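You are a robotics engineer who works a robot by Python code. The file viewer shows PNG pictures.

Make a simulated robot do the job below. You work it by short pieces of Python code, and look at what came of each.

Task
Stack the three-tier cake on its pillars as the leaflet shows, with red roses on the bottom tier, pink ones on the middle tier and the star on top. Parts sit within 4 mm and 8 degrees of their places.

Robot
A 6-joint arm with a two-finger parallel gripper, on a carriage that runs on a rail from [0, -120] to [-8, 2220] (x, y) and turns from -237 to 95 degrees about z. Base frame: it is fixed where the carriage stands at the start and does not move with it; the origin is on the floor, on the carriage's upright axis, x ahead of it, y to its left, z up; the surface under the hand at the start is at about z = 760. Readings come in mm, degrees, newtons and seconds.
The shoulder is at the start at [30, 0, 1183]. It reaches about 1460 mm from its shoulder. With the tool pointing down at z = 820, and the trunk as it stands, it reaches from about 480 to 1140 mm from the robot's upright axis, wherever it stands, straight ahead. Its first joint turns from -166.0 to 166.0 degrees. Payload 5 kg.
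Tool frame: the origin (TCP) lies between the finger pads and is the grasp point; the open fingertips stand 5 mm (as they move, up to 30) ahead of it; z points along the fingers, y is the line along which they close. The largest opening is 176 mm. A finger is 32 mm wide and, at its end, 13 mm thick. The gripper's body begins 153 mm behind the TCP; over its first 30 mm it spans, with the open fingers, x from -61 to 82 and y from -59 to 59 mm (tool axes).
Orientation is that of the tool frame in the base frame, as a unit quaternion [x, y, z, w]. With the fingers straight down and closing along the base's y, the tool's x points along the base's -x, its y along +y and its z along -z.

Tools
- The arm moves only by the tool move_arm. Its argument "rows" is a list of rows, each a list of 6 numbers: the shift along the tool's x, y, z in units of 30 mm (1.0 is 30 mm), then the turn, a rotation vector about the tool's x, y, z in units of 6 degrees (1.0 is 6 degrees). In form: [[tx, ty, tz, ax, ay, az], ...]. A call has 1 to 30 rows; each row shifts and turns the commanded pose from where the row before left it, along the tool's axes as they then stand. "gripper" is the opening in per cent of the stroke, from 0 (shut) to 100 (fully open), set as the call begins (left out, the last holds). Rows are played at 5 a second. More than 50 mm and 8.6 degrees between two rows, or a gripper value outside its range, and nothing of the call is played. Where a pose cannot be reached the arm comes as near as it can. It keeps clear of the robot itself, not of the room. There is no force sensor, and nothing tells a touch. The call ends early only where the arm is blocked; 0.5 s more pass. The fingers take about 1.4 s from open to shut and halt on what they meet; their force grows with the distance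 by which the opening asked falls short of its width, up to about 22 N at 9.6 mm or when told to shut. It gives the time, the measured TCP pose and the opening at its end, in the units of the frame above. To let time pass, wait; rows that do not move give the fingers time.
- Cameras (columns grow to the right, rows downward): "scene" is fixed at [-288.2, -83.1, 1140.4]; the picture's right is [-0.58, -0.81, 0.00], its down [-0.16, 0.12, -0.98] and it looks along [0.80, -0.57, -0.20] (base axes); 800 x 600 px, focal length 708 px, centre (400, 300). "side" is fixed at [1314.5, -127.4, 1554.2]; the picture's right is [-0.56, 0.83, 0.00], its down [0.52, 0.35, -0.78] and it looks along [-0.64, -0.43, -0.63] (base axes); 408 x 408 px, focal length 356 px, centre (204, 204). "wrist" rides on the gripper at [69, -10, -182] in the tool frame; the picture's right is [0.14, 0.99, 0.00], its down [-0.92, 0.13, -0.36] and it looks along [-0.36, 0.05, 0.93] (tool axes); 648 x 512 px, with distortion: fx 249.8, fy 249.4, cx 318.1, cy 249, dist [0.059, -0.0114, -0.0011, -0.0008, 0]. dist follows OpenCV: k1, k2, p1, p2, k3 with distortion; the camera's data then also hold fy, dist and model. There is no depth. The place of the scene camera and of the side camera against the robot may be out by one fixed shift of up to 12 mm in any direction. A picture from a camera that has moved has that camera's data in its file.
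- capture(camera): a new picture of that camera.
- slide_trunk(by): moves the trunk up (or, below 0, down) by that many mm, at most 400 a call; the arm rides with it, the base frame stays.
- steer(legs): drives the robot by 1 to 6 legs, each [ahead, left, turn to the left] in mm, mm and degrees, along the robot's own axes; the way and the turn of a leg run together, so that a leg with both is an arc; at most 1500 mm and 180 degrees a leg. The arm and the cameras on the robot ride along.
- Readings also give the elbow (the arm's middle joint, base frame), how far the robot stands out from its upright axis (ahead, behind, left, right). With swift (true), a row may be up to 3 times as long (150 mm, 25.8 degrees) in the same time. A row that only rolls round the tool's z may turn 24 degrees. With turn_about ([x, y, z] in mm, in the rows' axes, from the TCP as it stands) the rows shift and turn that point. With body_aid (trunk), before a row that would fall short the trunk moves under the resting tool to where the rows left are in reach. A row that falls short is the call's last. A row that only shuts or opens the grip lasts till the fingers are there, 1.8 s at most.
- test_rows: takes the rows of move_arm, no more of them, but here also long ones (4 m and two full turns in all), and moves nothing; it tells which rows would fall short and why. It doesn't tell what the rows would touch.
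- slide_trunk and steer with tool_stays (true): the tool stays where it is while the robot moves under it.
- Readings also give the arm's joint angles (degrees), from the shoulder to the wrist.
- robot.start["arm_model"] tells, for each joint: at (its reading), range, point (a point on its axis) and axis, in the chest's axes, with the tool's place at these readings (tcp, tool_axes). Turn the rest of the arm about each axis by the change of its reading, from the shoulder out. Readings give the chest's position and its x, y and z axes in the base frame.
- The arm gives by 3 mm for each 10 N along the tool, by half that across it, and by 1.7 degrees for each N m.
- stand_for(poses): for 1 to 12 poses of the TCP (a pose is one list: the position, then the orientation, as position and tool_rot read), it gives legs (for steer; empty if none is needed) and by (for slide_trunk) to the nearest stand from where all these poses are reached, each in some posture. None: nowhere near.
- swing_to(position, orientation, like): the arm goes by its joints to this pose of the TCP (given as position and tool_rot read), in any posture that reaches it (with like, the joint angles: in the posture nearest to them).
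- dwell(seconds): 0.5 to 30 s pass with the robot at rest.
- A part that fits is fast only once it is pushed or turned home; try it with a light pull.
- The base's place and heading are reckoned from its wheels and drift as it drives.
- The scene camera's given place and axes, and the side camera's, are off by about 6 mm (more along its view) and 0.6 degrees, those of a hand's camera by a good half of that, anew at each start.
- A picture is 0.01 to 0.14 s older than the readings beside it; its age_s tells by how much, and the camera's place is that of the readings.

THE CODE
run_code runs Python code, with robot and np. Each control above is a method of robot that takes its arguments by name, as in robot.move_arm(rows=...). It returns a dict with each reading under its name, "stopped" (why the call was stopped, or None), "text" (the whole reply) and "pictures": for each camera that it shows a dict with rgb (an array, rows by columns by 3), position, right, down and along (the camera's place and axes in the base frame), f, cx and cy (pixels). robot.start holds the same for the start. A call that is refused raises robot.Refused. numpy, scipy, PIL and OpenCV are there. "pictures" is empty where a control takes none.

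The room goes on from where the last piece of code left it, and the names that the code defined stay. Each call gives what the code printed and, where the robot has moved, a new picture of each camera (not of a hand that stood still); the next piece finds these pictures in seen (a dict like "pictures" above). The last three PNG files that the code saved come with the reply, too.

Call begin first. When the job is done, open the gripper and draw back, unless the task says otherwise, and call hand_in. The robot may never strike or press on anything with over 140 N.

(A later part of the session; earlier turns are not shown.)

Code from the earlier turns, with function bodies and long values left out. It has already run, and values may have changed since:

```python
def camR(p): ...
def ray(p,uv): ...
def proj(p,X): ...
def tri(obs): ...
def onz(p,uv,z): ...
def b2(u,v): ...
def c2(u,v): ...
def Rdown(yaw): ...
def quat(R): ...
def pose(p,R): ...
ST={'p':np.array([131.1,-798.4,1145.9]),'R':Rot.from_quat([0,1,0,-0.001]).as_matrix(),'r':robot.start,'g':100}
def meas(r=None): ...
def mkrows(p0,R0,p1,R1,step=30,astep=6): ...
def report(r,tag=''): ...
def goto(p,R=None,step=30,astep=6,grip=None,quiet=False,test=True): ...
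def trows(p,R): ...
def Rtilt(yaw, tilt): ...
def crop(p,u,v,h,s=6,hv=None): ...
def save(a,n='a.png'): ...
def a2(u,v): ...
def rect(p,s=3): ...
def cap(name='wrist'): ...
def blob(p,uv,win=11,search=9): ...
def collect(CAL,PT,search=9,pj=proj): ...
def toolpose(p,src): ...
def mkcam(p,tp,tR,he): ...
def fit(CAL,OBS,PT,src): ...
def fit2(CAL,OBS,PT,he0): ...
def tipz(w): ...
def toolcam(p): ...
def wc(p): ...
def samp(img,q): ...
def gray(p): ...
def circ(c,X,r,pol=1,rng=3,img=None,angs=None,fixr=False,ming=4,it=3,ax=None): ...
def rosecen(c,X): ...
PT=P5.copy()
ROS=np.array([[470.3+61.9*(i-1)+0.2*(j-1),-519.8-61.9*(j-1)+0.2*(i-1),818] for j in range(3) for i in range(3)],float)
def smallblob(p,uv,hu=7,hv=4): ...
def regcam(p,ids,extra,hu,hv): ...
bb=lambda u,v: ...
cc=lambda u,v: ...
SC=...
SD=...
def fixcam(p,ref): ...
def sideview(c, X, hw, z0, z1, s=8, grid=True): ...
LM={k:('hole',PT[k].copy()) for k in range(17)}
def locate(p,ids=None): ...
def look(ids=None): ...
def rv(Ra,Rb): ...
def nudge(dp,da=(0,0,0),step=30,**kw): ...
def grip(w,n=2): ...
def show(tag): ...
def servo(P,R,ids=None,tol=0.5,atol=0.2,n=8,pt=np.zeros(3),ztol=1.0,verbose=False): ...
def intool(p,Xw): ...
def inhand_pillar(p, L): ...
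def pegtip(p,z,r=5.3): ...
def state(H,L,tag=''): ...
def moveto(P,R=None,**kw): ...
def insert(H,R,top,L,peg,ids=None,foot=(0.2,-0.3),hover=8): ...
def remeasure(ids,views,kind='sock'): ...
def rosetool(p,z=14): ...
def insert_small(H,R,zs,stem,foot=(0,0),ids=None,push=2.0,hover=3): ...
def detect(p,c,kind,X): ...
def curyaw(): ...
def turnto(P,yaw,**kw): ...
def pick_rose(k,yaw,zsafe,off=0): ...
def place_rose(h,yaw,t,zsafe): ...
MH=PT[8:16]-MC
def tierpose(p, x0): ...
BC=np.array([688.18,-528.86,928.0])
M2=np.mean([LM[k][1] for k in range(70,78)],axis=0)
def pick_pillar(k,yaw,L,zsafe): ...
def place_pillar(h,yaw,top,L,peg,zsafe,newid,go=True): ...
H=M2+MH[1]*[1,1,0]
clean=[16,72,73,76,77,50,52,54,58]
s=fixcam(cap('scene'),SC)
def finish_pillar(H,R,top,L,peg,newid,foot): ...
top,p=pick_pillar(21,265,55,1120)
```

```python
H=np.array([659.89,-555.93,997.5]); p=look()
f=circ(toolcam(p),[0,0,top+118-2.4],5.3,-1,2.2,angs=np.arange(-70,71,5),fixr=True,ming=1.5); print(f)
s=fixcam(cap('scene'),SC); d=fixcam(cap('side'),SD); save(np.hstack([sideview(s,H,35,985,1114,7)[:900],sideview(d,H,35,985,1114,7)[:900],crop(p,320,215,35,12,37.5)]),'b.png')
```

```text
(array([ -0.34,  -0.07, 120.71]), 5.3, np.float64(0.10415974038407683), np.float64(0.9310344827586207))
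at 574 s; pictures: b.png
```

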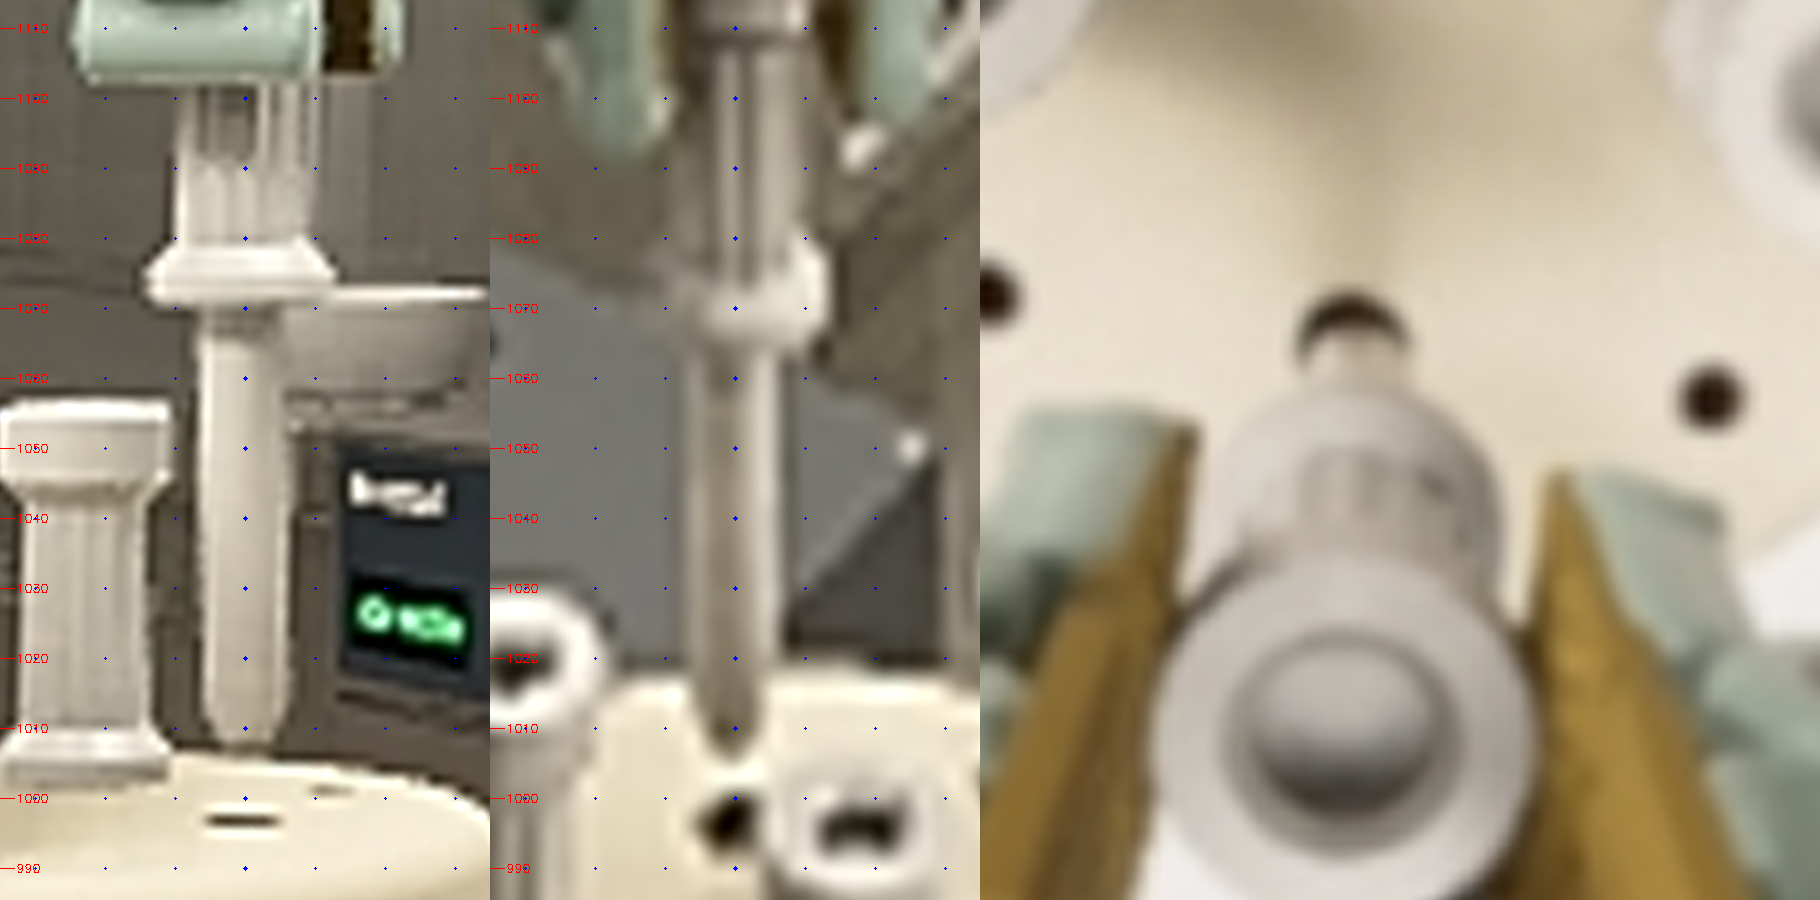

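```python
finish_pillar(H,Rdown(45),top,55,63,83,(-0.1,0))
trust=[k for k in LM if k<80]
V=[]
for P,yaw in (([660,-545,1120],30),([688,-560,1115],90),([715,-550,1125],135),([720,-529,1115],180),([700,-500,1125],230),([688,-490,1115],270)):
    turnto(P,yaw); V.append(look(trust)); print(V[-1]['info'])
remeasure(range(80,84),V); 
S=np.array([LM[k][1] for k in range(80,84)]); print(S.mean(0),S-S.mean(0))
s=fixcam(cap('scene'),SC); save(sideview(s,BC,110,900,1080,7))
```

```text
servo 8 e [-0.46  0.27 -0.14] a [ 0.03  0.05 -0.  ] lm [16, 28, 74, 76, 77, 80, 81, 82] rms 0.16 dx [-0.37  0.52 -0.5 ]
   P-H [ -0.14  -0.91 119.55] lag -0.6
   P-H [ -0.1   -0.66 110.52] lag -0.6
   P-H [-0.32 -0.67 93.39] lag 0.3
   P-H [ 0.15 -0.11 73.35] lag 0.2
   P-H [ 0.01  0.24 64.2 ] lag 0.1
   seat P-H [ 0.01  0.14 59.12] expected 60.1 lag 1.5 w 25.1
grip 38.5 [660.7, -555.9, 1057.2] None
lm [16, 74, 76] rms 0.03 dx [ 0.03 -0.1  -0.16]
lm [52, 50, 74, 76, 77, 64] rms 0.08 dx [ 0.04 -0.49  0.12]
lm [26, 32, 58, 60, 62, 63, 52, 54, 74, 76, 77, 67, 66, 65, 64] rms 0.10 dx [0.43 0.59 0.23]
lm [58, 63, 52, 54, 74, 76, 77, 67, 66] rms 0.10 dx [-0.06  0.05  0.33]
lm [16, 26, 32, 58, 50, 76, 77] rms 0.13 dx [0.36 0.86 0.19]
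lm [58, 74, 76, 77, 67, 66, 65, 64] rms 0.10 dx [-0.26  0.44 -0.57]
80 6 [ 659.84 -500.38 1050.46] shift [-0.31  0.52 -0.5 ] res 0.2
81 5 [ 714.98 -500.95 1050.38] shift [-0.01 -0.06 -0.22] res 0.1
82 5 [ 715.12 -556.36 1049.36] shift [ 0.28 -0.2  -1.34] res 0.2
83 3 [ 660.35 -555.36 1049.91] shift [ 0.46  0.57 -0.79] res 0.1
[ 687.57 -528.26 1050.03] [[-27.74  27.88   0.43]
 [ 27.41  27.31   0.35]
 [ 27.55 -28.1   -0.66]
 [-27.22 -27.1   -0.12]]
at 595 s; pictures: scene, wrist, side, a.png
```

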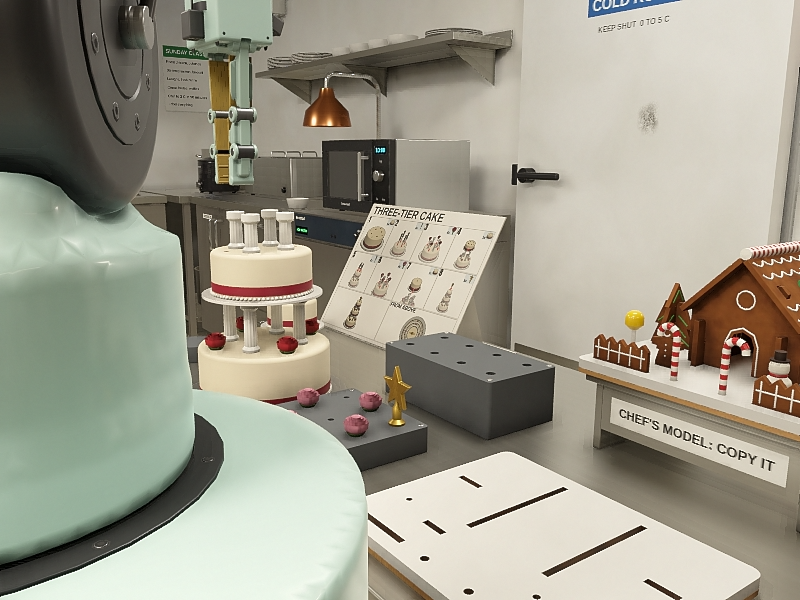

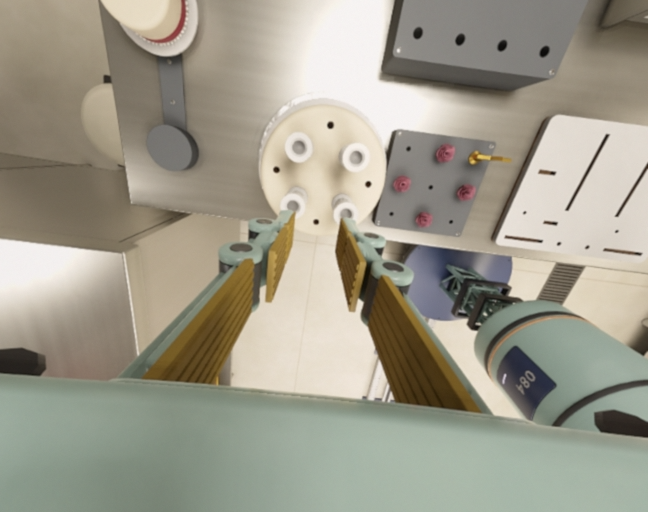

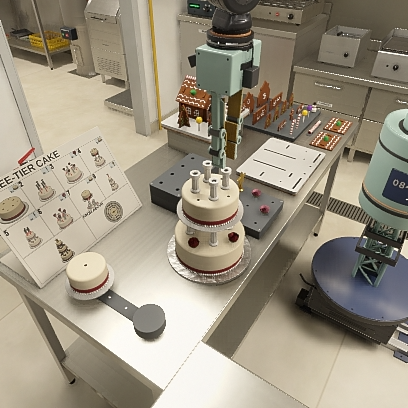

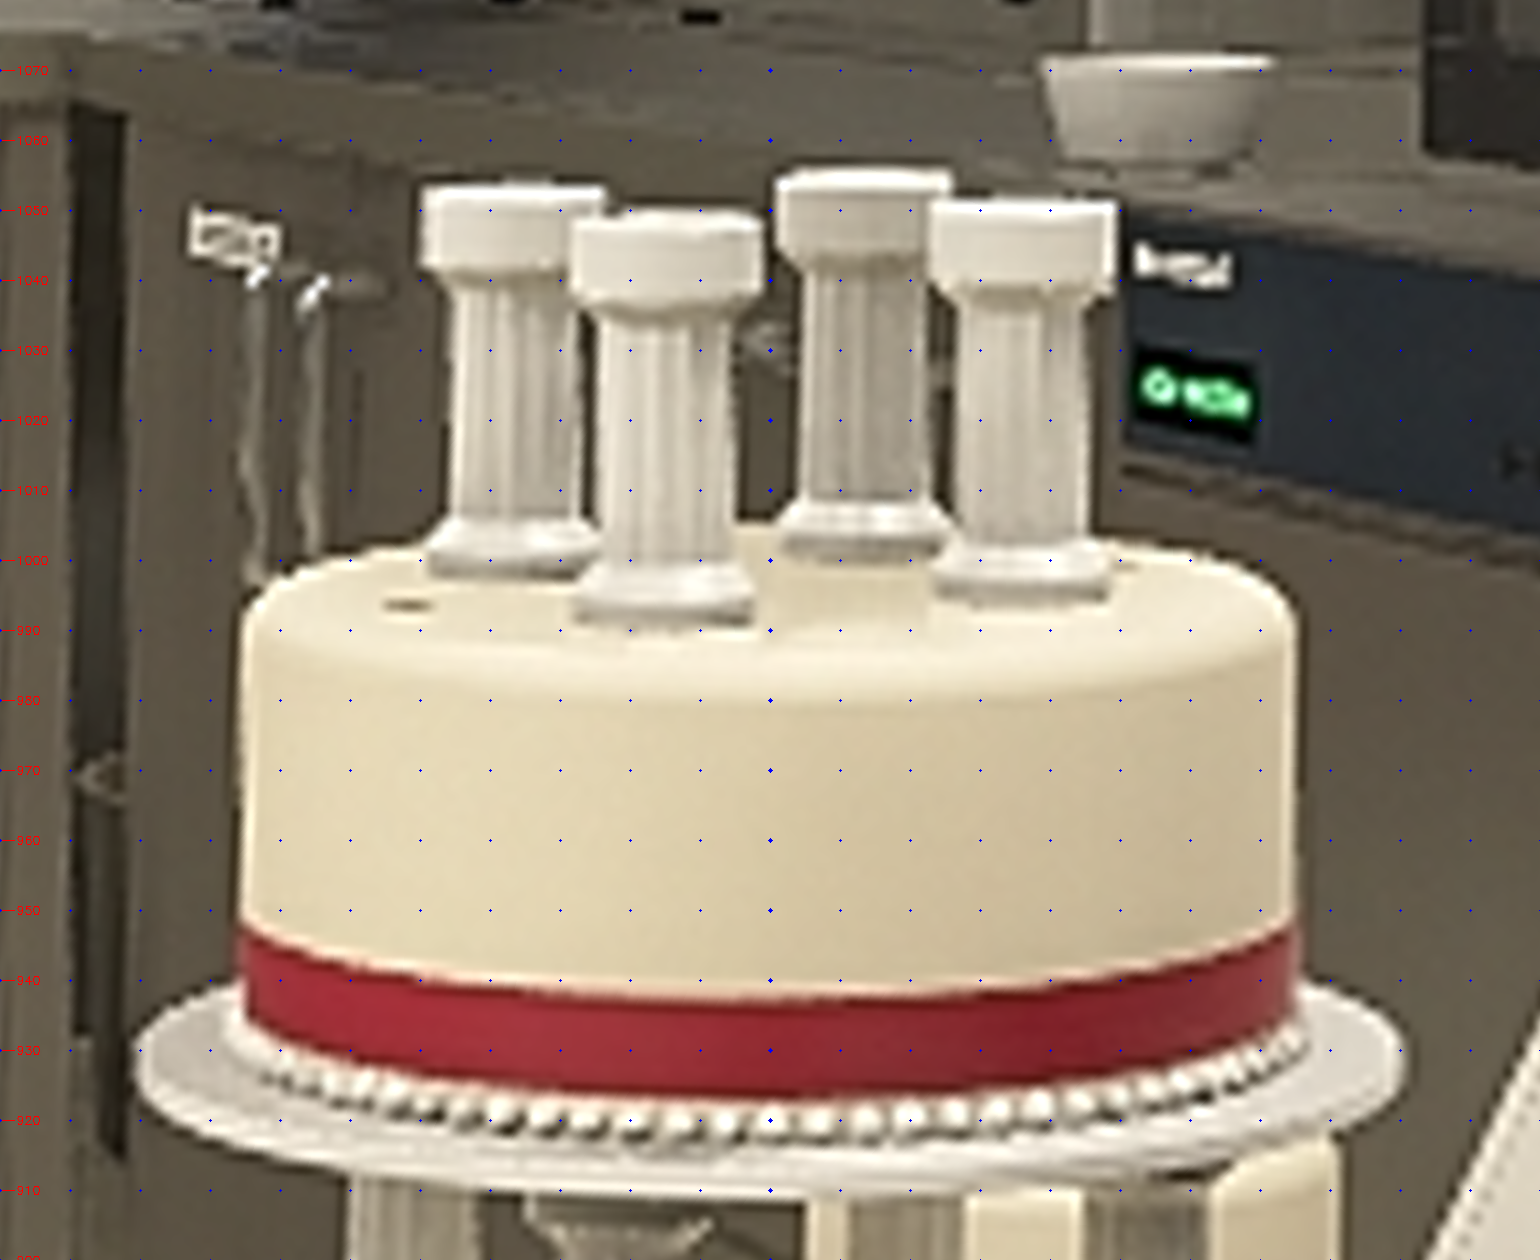

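```python
for k in range(74,78): print(k,LM.get(k))
p=V[-1]
for k in range(74,78):
    q=proj(p['cam'],LM[k][1]); print(q,blob(p,q,win=9,search=4))
save(crop(p,320,170,80,8,70))
```

```text
74 ('hole', array([ 687.78, -473.75,  997.5 ]))
75 ('hole', array([ 742.2 , -528.75,  997.5 ]))
76 ('hole', array([ 687.26, -583.35,  997.5 ]))
77 ('hole', array([ 632.67, -528.25,  997.5 ]))
[315.74 221.34] (array([315.77, 221.47]), np.float64(25.71664507772021))
[276.13 169.49] None
[330.06 124.82] (array([330.12, 124.69]), np.float64(41.151002506265655))
[367.83 183.77] (array([367.75, 183.79]), np.float64(31.274038461538456))
at 595 s; pictures: a.png
```

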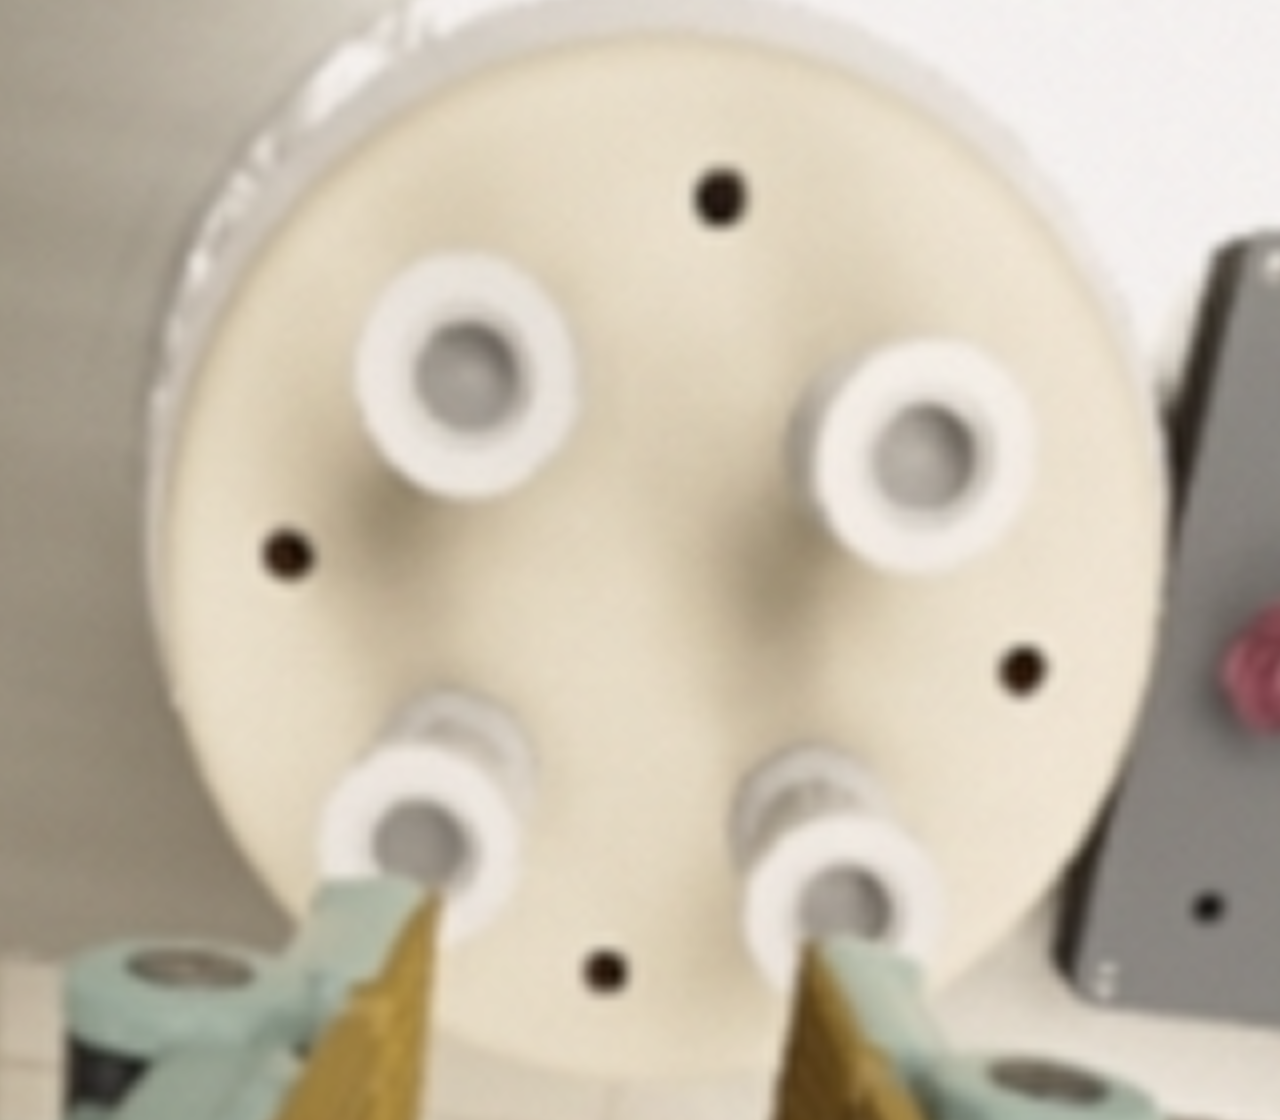

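```python
turnto([450,-600,1120],235); moveto([450,-600,930]); p=look(); print(p['P'],p['info'])
s=fixcam(cap('scene'),SC); save(sideview(s,p['P'],130,890,1270,3))
```

```text
[ 450.88 -602.1   938.41] lm [30, 32, 62, 63, 52, 54, 67, 66, 65, 64] rms 0.16 dx [0.57 0.77 1.13]
at 599 s; pictures: scene, wrist, side, a.png
```

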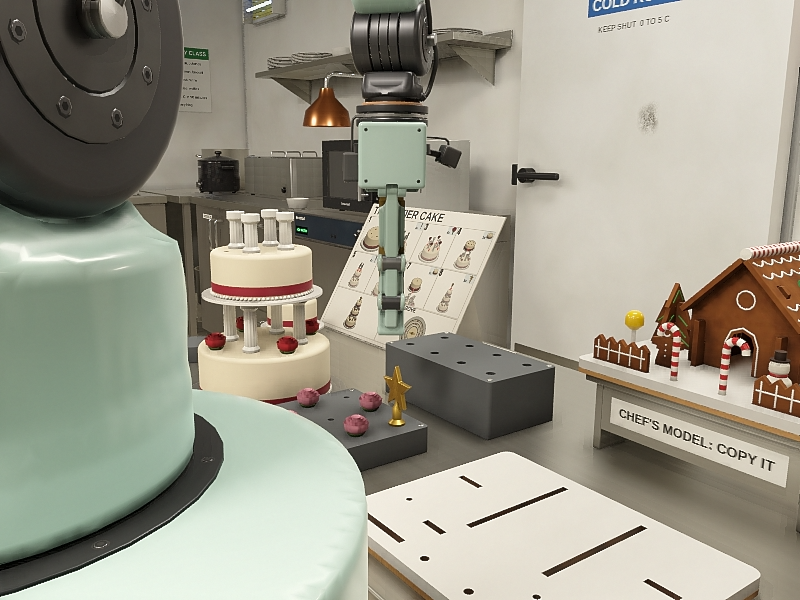

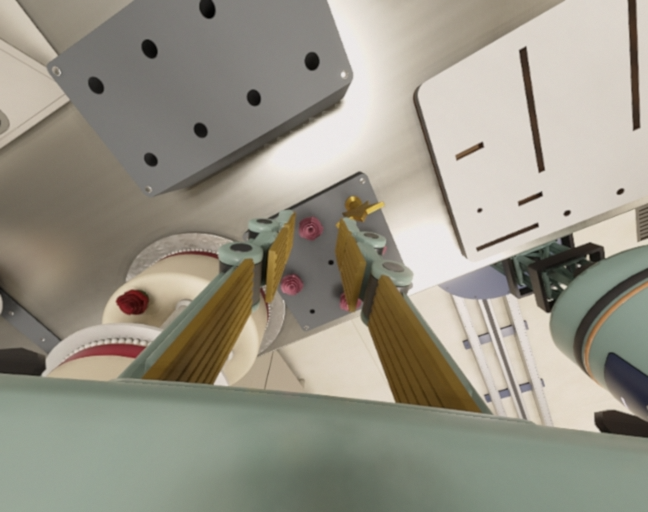

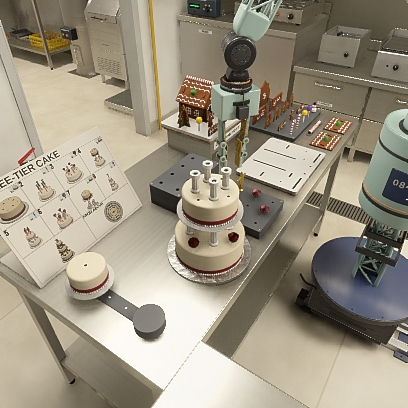

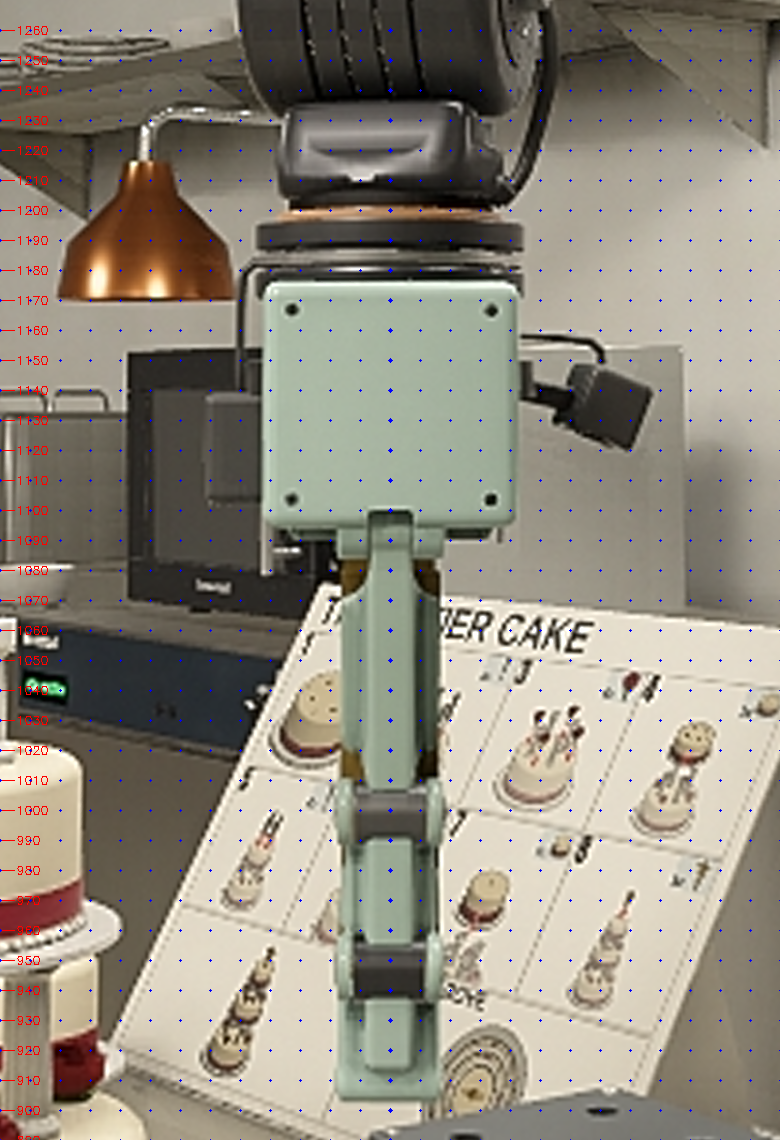

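```python
for k in range(80,84): LM[k]=('sock',LM[k][1]*[1,1,0]+[0,0,1050.3])
for k in range(74,78): LM[k]=('hole',LM[k][1]*[1,1,0]+[0,0,997.2])
for k in (26,28,30,32): LM[k]=('rose_off',LM[k][1])
ROS[:,:2]+=[0.2,0.2]
def sync():
    p=look(); ST['p']=p['P'].copy(); return p
sync()
def hover_rose(h,yaw,t,zsafe):
    H=LM[h][1].copy(); R=Rdown(yaw); T=H-R@[t[0],t[1],0]
    moveto([ST['p'][0],ST['p'][1],zsafe],step=25); turnto([T[0],T[1],zsafe],yaw)
    p=servo([H[0],H[1],zsafe],R,pt=np.array([t[0],t[1],0]),tol=0.7,atol=0.3); del LM[h]
    nudge([0,0,H[2]+t[2]+23+8-zsafe],step=8)
    p=servo(H+[0,0,6],R,pt=np.array([t[0],t[1],t[2]+23]),tol=0.5,atol=0.35)
    s=fixcam(cap('scene'),SC); d=fixcam(cap('side'),SD)
    return H,R,np.hstack([sideview(s,H,45,985,1085,7),sideview(d,H,45,985,1085,7),crop(p,320,215,50,7,50)])
def finish_rose(H,R,t,zsafe):
    p,lag=insert_small(H,R,t[2],23,t[:2])
    if lag<1.0:
        z=p['P'][2]; l0=(p['P']-ST['p'])[2]; nudge([0,0,-1.5]); p=look(); lag+=(p['P']-ST['p'])[2]-l0; print('   more',p['P'][2]-z,lag)
    assert abs(p['P'][2]-H[2]-t[2])<1.8
    nudge([0,0,max(lag-0.5,0)]); grip(38); nudge([0,0,70],step=8); sync(); moveto([ST['p'][0],ST['p'][1],zsafe],step=20)
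t,im=pick_rose(5,180,960,off=7.5); save(im)
H,R,im=hover_rose(77,0,t,1135); save(im,'b.png')
```

```text
grip 42.2 [540.4, -520.9, 958.4] None
  servo 1 e [-0.15  0.07  0.07] a [-0.02  0.09  0.11] lm [58, 52, 54, 50, 67, 66, 65] rms 0.13 dx [-0.04 -0.2   0.13]
  servo 1 e [-0.11 -0.12 -0.46] a [-0.03  0.18 -0.02] lm [58, 52, 54, 50, 67] rms 0.14 dx [ 0.17 -0.17  0.58]
grip 34.5 [539.8, -519.6, 832.0] None
grip 28.0 [539.8, -519.6, 831.9] None
tray hole (array([ 532.17, -519.57,  797.5 ]), np.float64(3.7956944755666036), np.float64(0.00826190083577516), np.float64(1.0)) in tool [ 8.12 -0.36 34.83] w 28.0
  servo 2 e [ 0.12  0.07 -0.75] a [ 0.25 -0.02 -0.08] lm [63, 74, 76, 77, 67, 80, 66, 81, 82] rms 0.06 dx [0.28 0.06 0.06]
  servo 2 e [ 0.13 -0.47 -0.4 ] a [-0.08  0.22 -0.07] lm [61, 62, 63, 74, 76, 67, 66, 81, 82] rms 0.08 dx [-1.06  0.3   0.06]
at 622 s; pictures: scene, wrist, side, a.png, b.png
```

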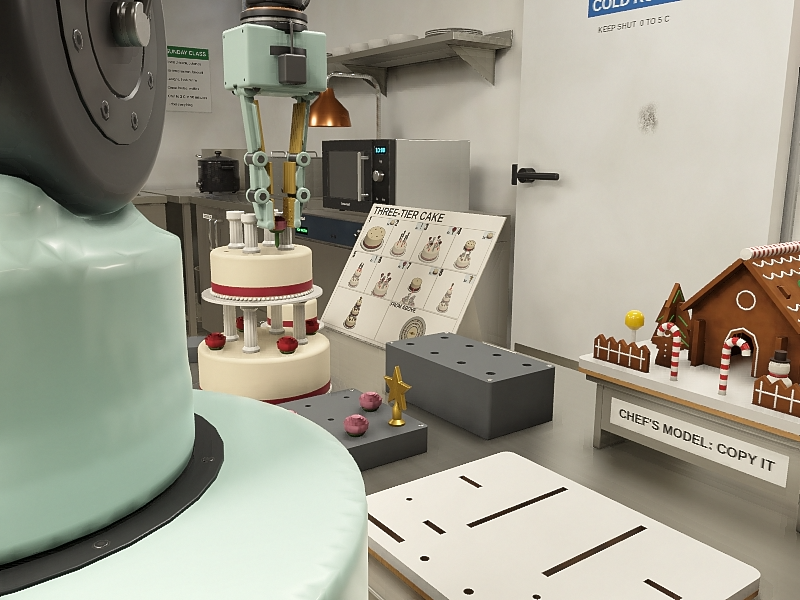

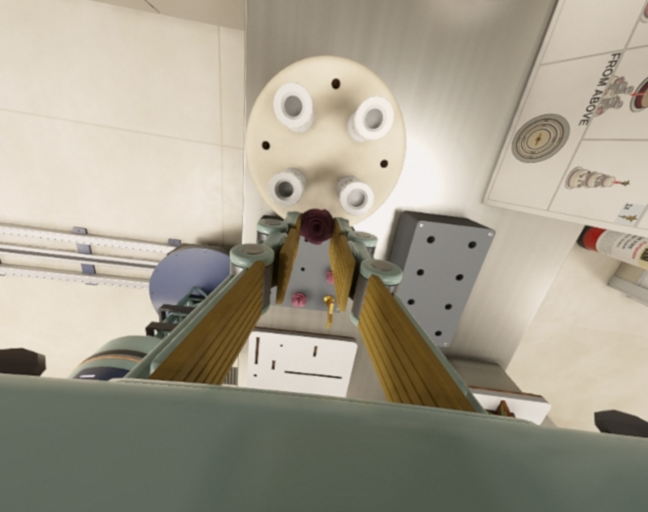

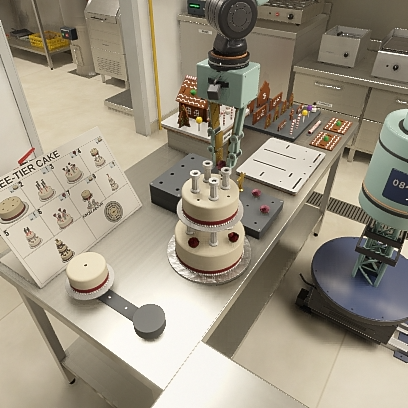

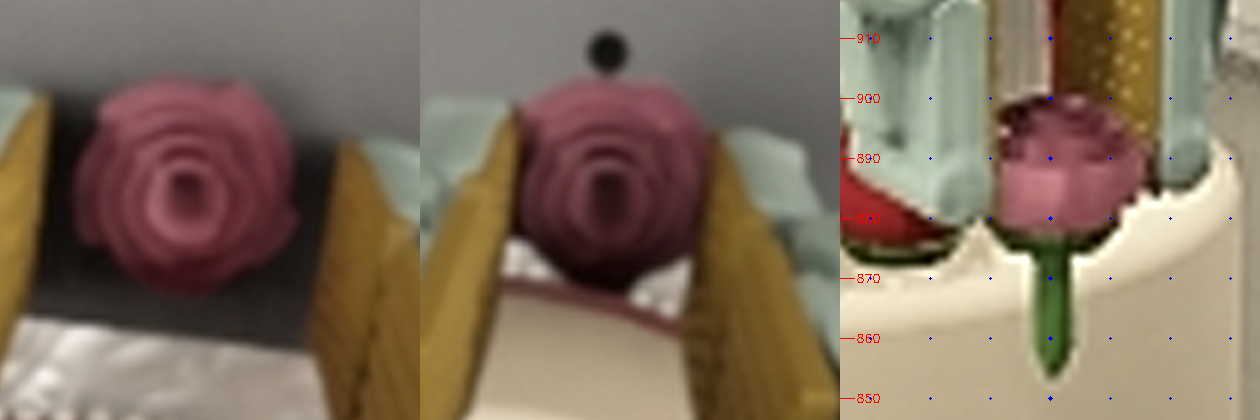

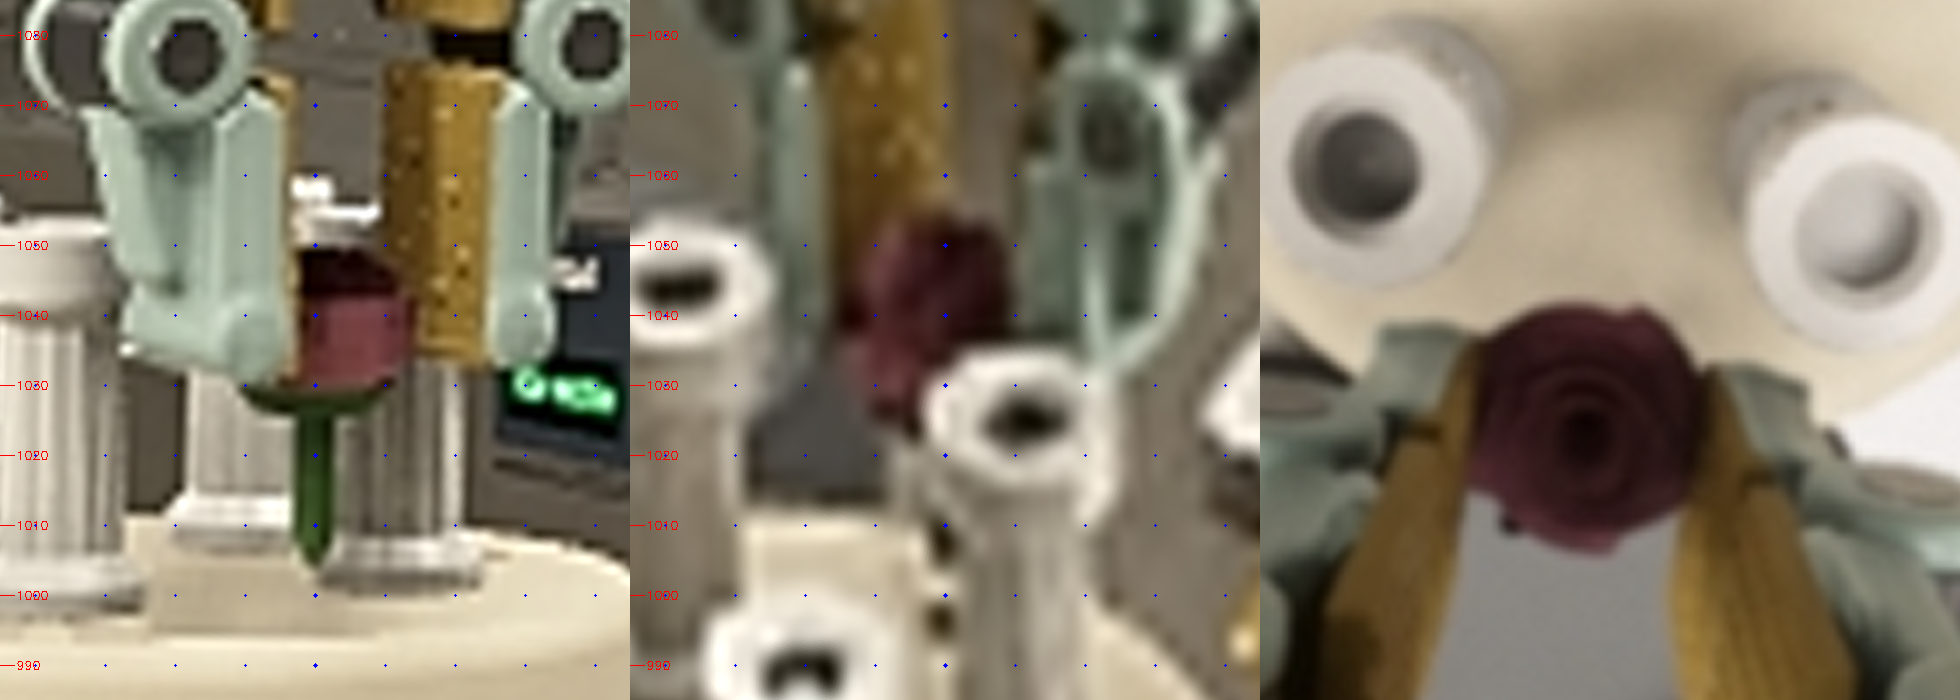

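```python
finish_rose(H,R,t,1135)
t,im=pick_rose(7,180,1135,off=7.5); save(im)
H,R,im=hover_rose(75,180,t,1135); save(im,'b.png')
finish_rose(H,R,t,1135)
```

```text
servo 8 e [-0.62  0.08  0.51] a [-0.06  0.22 -0.07] lm [61, 62, 63, 74, 76, 67, 80, 66, 81, 82] rms 0.07 dx [ 0.59  0.33 -0.25]
   tip-H [-0.25 -0.53 -3.75] lag 0.2
   tip-H [-0.25 -0.09 -9.74] lag 0.2
   tip-H [ -0.05   0.26 -19.41] lag 0.6
   seat 34.6 expected 34.8 lag 1.7 w 28.0
grip 37.9 [624.1, -528.9, 1031.1] None
grip 41.5 [479.0, -582.5, 1135.5] None
  servo 1 e [-0.58  0.01  0.33] a [-0.06  0.16 -0.28] lm [58, 61, 62, 63, 54, 50, 67, 66, 65, 64] rms 0.16 dx [ 0.94 -0.06  0.98]
  servo 3 e [ 0.27 -0.22 -0.17] a [-0.1   0.05  0.2 ] lm [58, 63, 52, 54, 50, 67, 66, 65, 64] rms 0.14 dx [1.26 0.05 0.43]
grip 33.7 [476.5, -581.4, 831.8] None
grip 27.7 [476.5, -581.4, 831.8] None
tray hole (array([ 470.48, -581.65,  797.5 ]), np.float64(3.897626696494237), np.float64(0.01242343722086181), np.float64(1.0)) in tool [ 7.7  -0.62 34.59] w 27.7
  servo 1 e [-0.02  0.45 -0.49] a [-0.1   0.07 -0.26] lm [58, 63, 52, 74, 76, 67, 80, 81, 82, 83, 55] rms 0.09 dx [ 0.76  0.01 -0.16]
  servo 2 e [-0.42 -0.2  -0.3 ] a [-0.18 -0.13  0.28] lm [58, 63, 52, 74, 76, 67, 80, 81, 82, 83, 55] rms 0.13 dx [0.73 0.72 0.22]
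  servo 8 e [ 0.97 -1.02 -0.51] a [-0.09 -0.05  0.25] lm [58, 63, 52, 74, 76, 67, 80, 81, 82, 83, 55] rms 0.12 dx [ 0.06 -0.11 -0.24]
   tip-H [-0.89 -0.36 -4.06] lag -0.1
   tip-H [ -0.24  -0.11 -10.19] lag -0.2
   tip-H [ -0.13  -0.3  -20.28] lag -0.3
   seat 34.3 expected 34.6 lag 1.7 w 27.7
grip 37.6 [749.4, -529.3, 1030.7] None
at 671 s; pictures: scene, wrist, side, a.png, b.png
```

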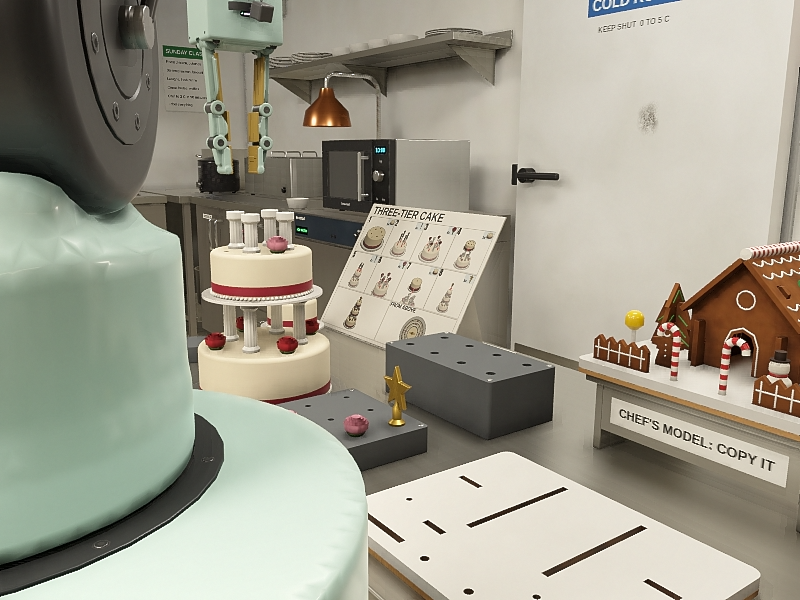

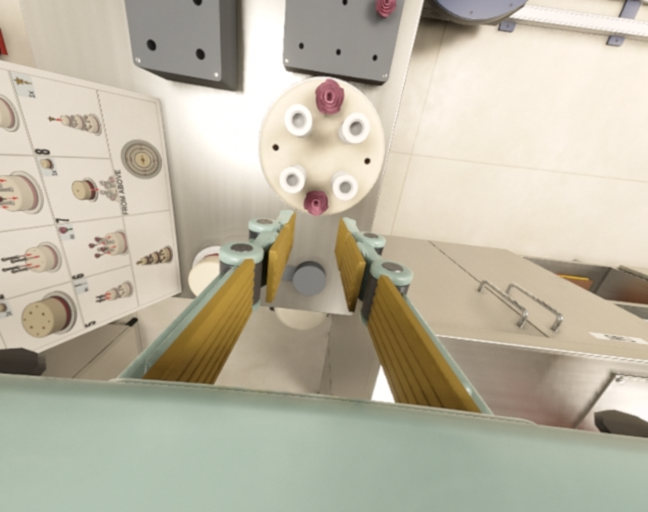

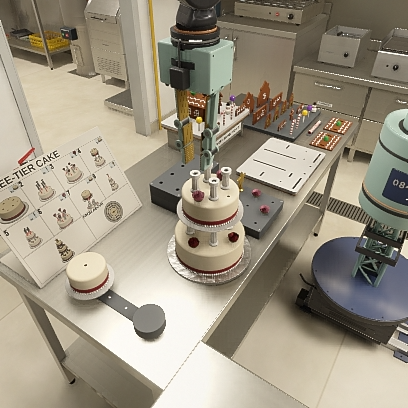

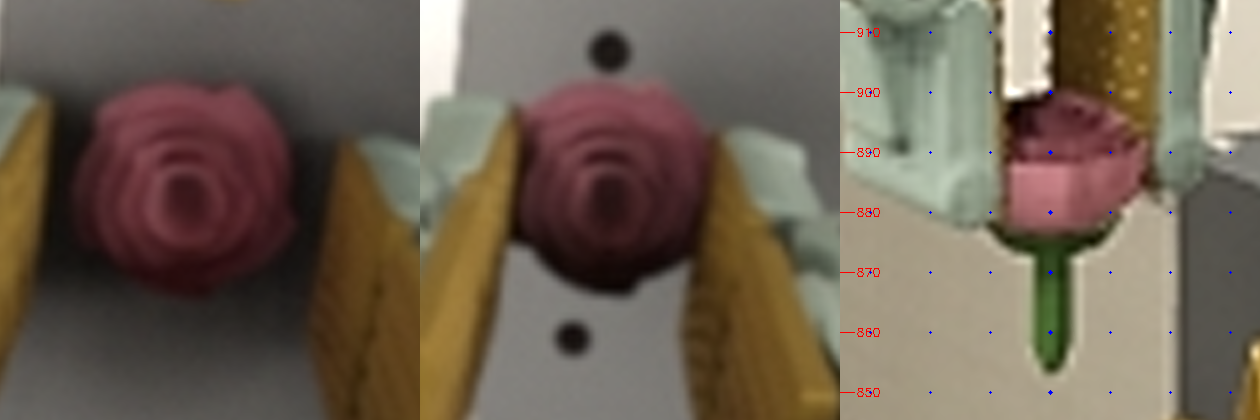

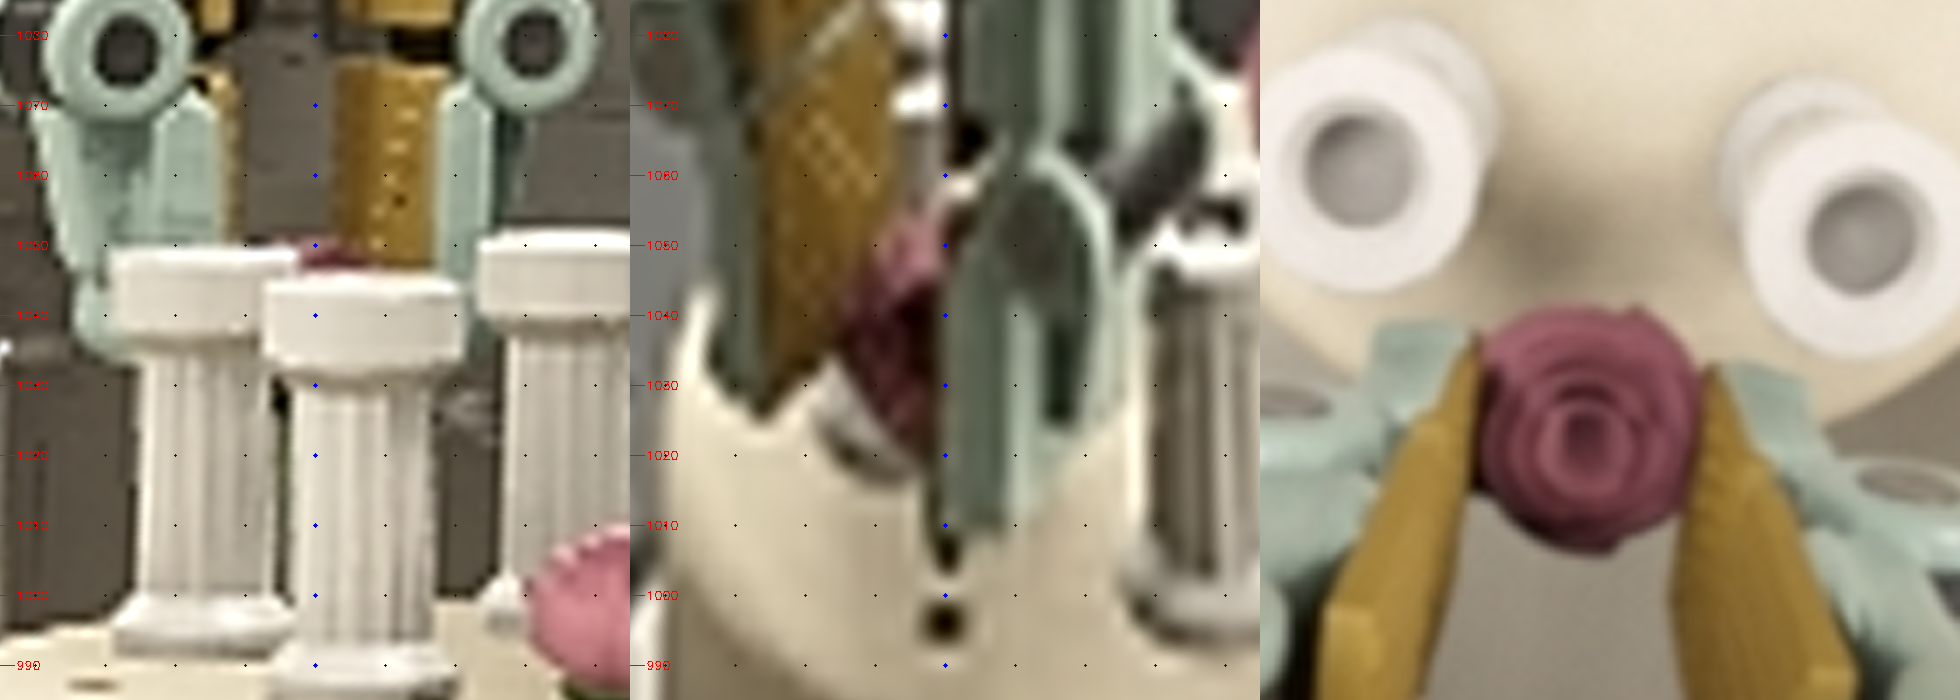

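```python
t,im=pick_rose(1,270,1135,off=7.5)
H,R,im2=hover_rose(74,270,t,1135)
finish_rose(H,R,t,1135)
t,im3=pick_rose(3,270,1135,off=7.5); save(np.vstack([im,im3]))
H,R,im4=hover_rose(76,90,t,1135); save(np.vstack([im2,im4]),'b.png')
finish_rose(H,R,t,1135)
```

```text
grip 41.6 [470.3, -453.2, 1136.7] None
  servo 2 e [-0.38 -0.55  0.06] a [ 0.08 -0.08  0.24] lm [58, 52, 54, 50, 55, 57] rms 0.10 dx [-0.04 -0.25 -0.24]
  servo 1 e [-0.36  0.05 -0.09] a [ 0.03 -0.04  0.21] lm [58, 52, 54, 50, 55, 57] rms 0.13 dx [-0.13 -0.05  0.12]
grip 33.6 [470.3, -450.2, 832.0] None
grip 27.8 [470.3, -450.2, 831.9] None
tray hole (array([ 470.18, -457.78,  797.5 ]), np.float64(3.8042387241332474), np.float64(0.050695473475966146), np.float64(1.0)) in tool [ 7.47  0.5  34.49] w 27.8
  servo 1 e [0.28 0.37 0.29] a [ 0.02 -0.14 -0.2 ] lm [58, 74, 76, 67, 80, 66, 81, 65, 82, 64, 83] rms 0.09 dx [-0.34  0.16 -0.83]
  servo 1 e [ 0.23 -0.25 -0.3 ] a [-0.07 -0.26 -0.23] lm [58, 54, 76, 80, 81, 82, 83, 57] rms 0.07 dx [ 1.12  0.04 -0.3 ]
  servo 6 e [ 0.3  -0.23 -0.3 ] a [-0.05 -0.19 -0.22] lm [58, 76, 80, 81, 82, 83, 55, 57] rms 0.07 dx [ 0.21 -0.64 -0.3 ]
   tip-H [ 0.02  0.11 -4.58] lag -0.6
   tip-H [-0.35  0.18 -9.98] lag 0.0
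   tip-H [ -1.09  -0.25 -19.77] lag 0.2
   seat 34.2 expected 34.5 lag 1.7 w 27.8
grip 37.6 [687.9, -465.8, 1030.9] None
grip 41.8 [407.2, -512.9, 1135.4] None
  servo 2 e [-0.14  0.4  -0.11] a [-0.02 -0.01 -0.18] lm [58, 52, 54, 50, 55, 57] rms 0.07 dx [ 1.67  0.61 -0.02]
  servo 4 e [-0.18  0.27  0.34] a [-0.   -0.01 -0.17] lm [58, 52, 54, 50, 55, 57] rms 0.07 dx [0.6  0.27 0.  ]
grip 33.7 [408.2, -512.4, 831.3] None
grip 28.0 [408.2, -512.4, 831.3] None
tray hole (array([ 408.48, -519.93,  797.5 ]), np.float64(3.835987356047393), np.float64(0.049970189344638705), np.float64(1.0)) in tool [ 7.39  0.24 34.16] w 28.0
  servo 3 e [ 0.23 -0.44  0.26] a [-0.04  0.13  0.05] lm [58, 52, 50, 76, 80, 66, 81, 65, 82, 83, 51] rms 0.08 dx [ 0.57 -0.28  0.14]
  servo 8 e [ 0.11  0.57 -0.49] a [-0.02  0.2   0.06] lm [16, 58, 60, 61, 52, 54, 50, 80, 66, 81, 65, 82, 64, 55, 57, 51, 53] rms 0.07 dx [-0.69  0.57  0.44]
  servo 8 e [ 0.39 -0.67 -0.09] a [-0.01  0.2   0.06] lm [16, 58, 60, 61, 52, 54, 50, 80, 66, 81, 65, 82, 64, 83, 55, 57, 51, 53] rms 0.09 dx [ 0.44 -0.21 -0.07]
   tip-H [-0.18  0.5  -4.45] lag -0.5
   tip-H [  0.18   0.22 -10.41] lag -0.4
   tip-H [  0.43  -0.05 -21.18] lag -1.2
   seat 34.1 expected 34.2 lag 1.9 w 28.0
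grip 37.6 [686.4, -590.7, 1030.1] None
at 747 s; pictures: scene, wrist, side, a.png, b.png
```

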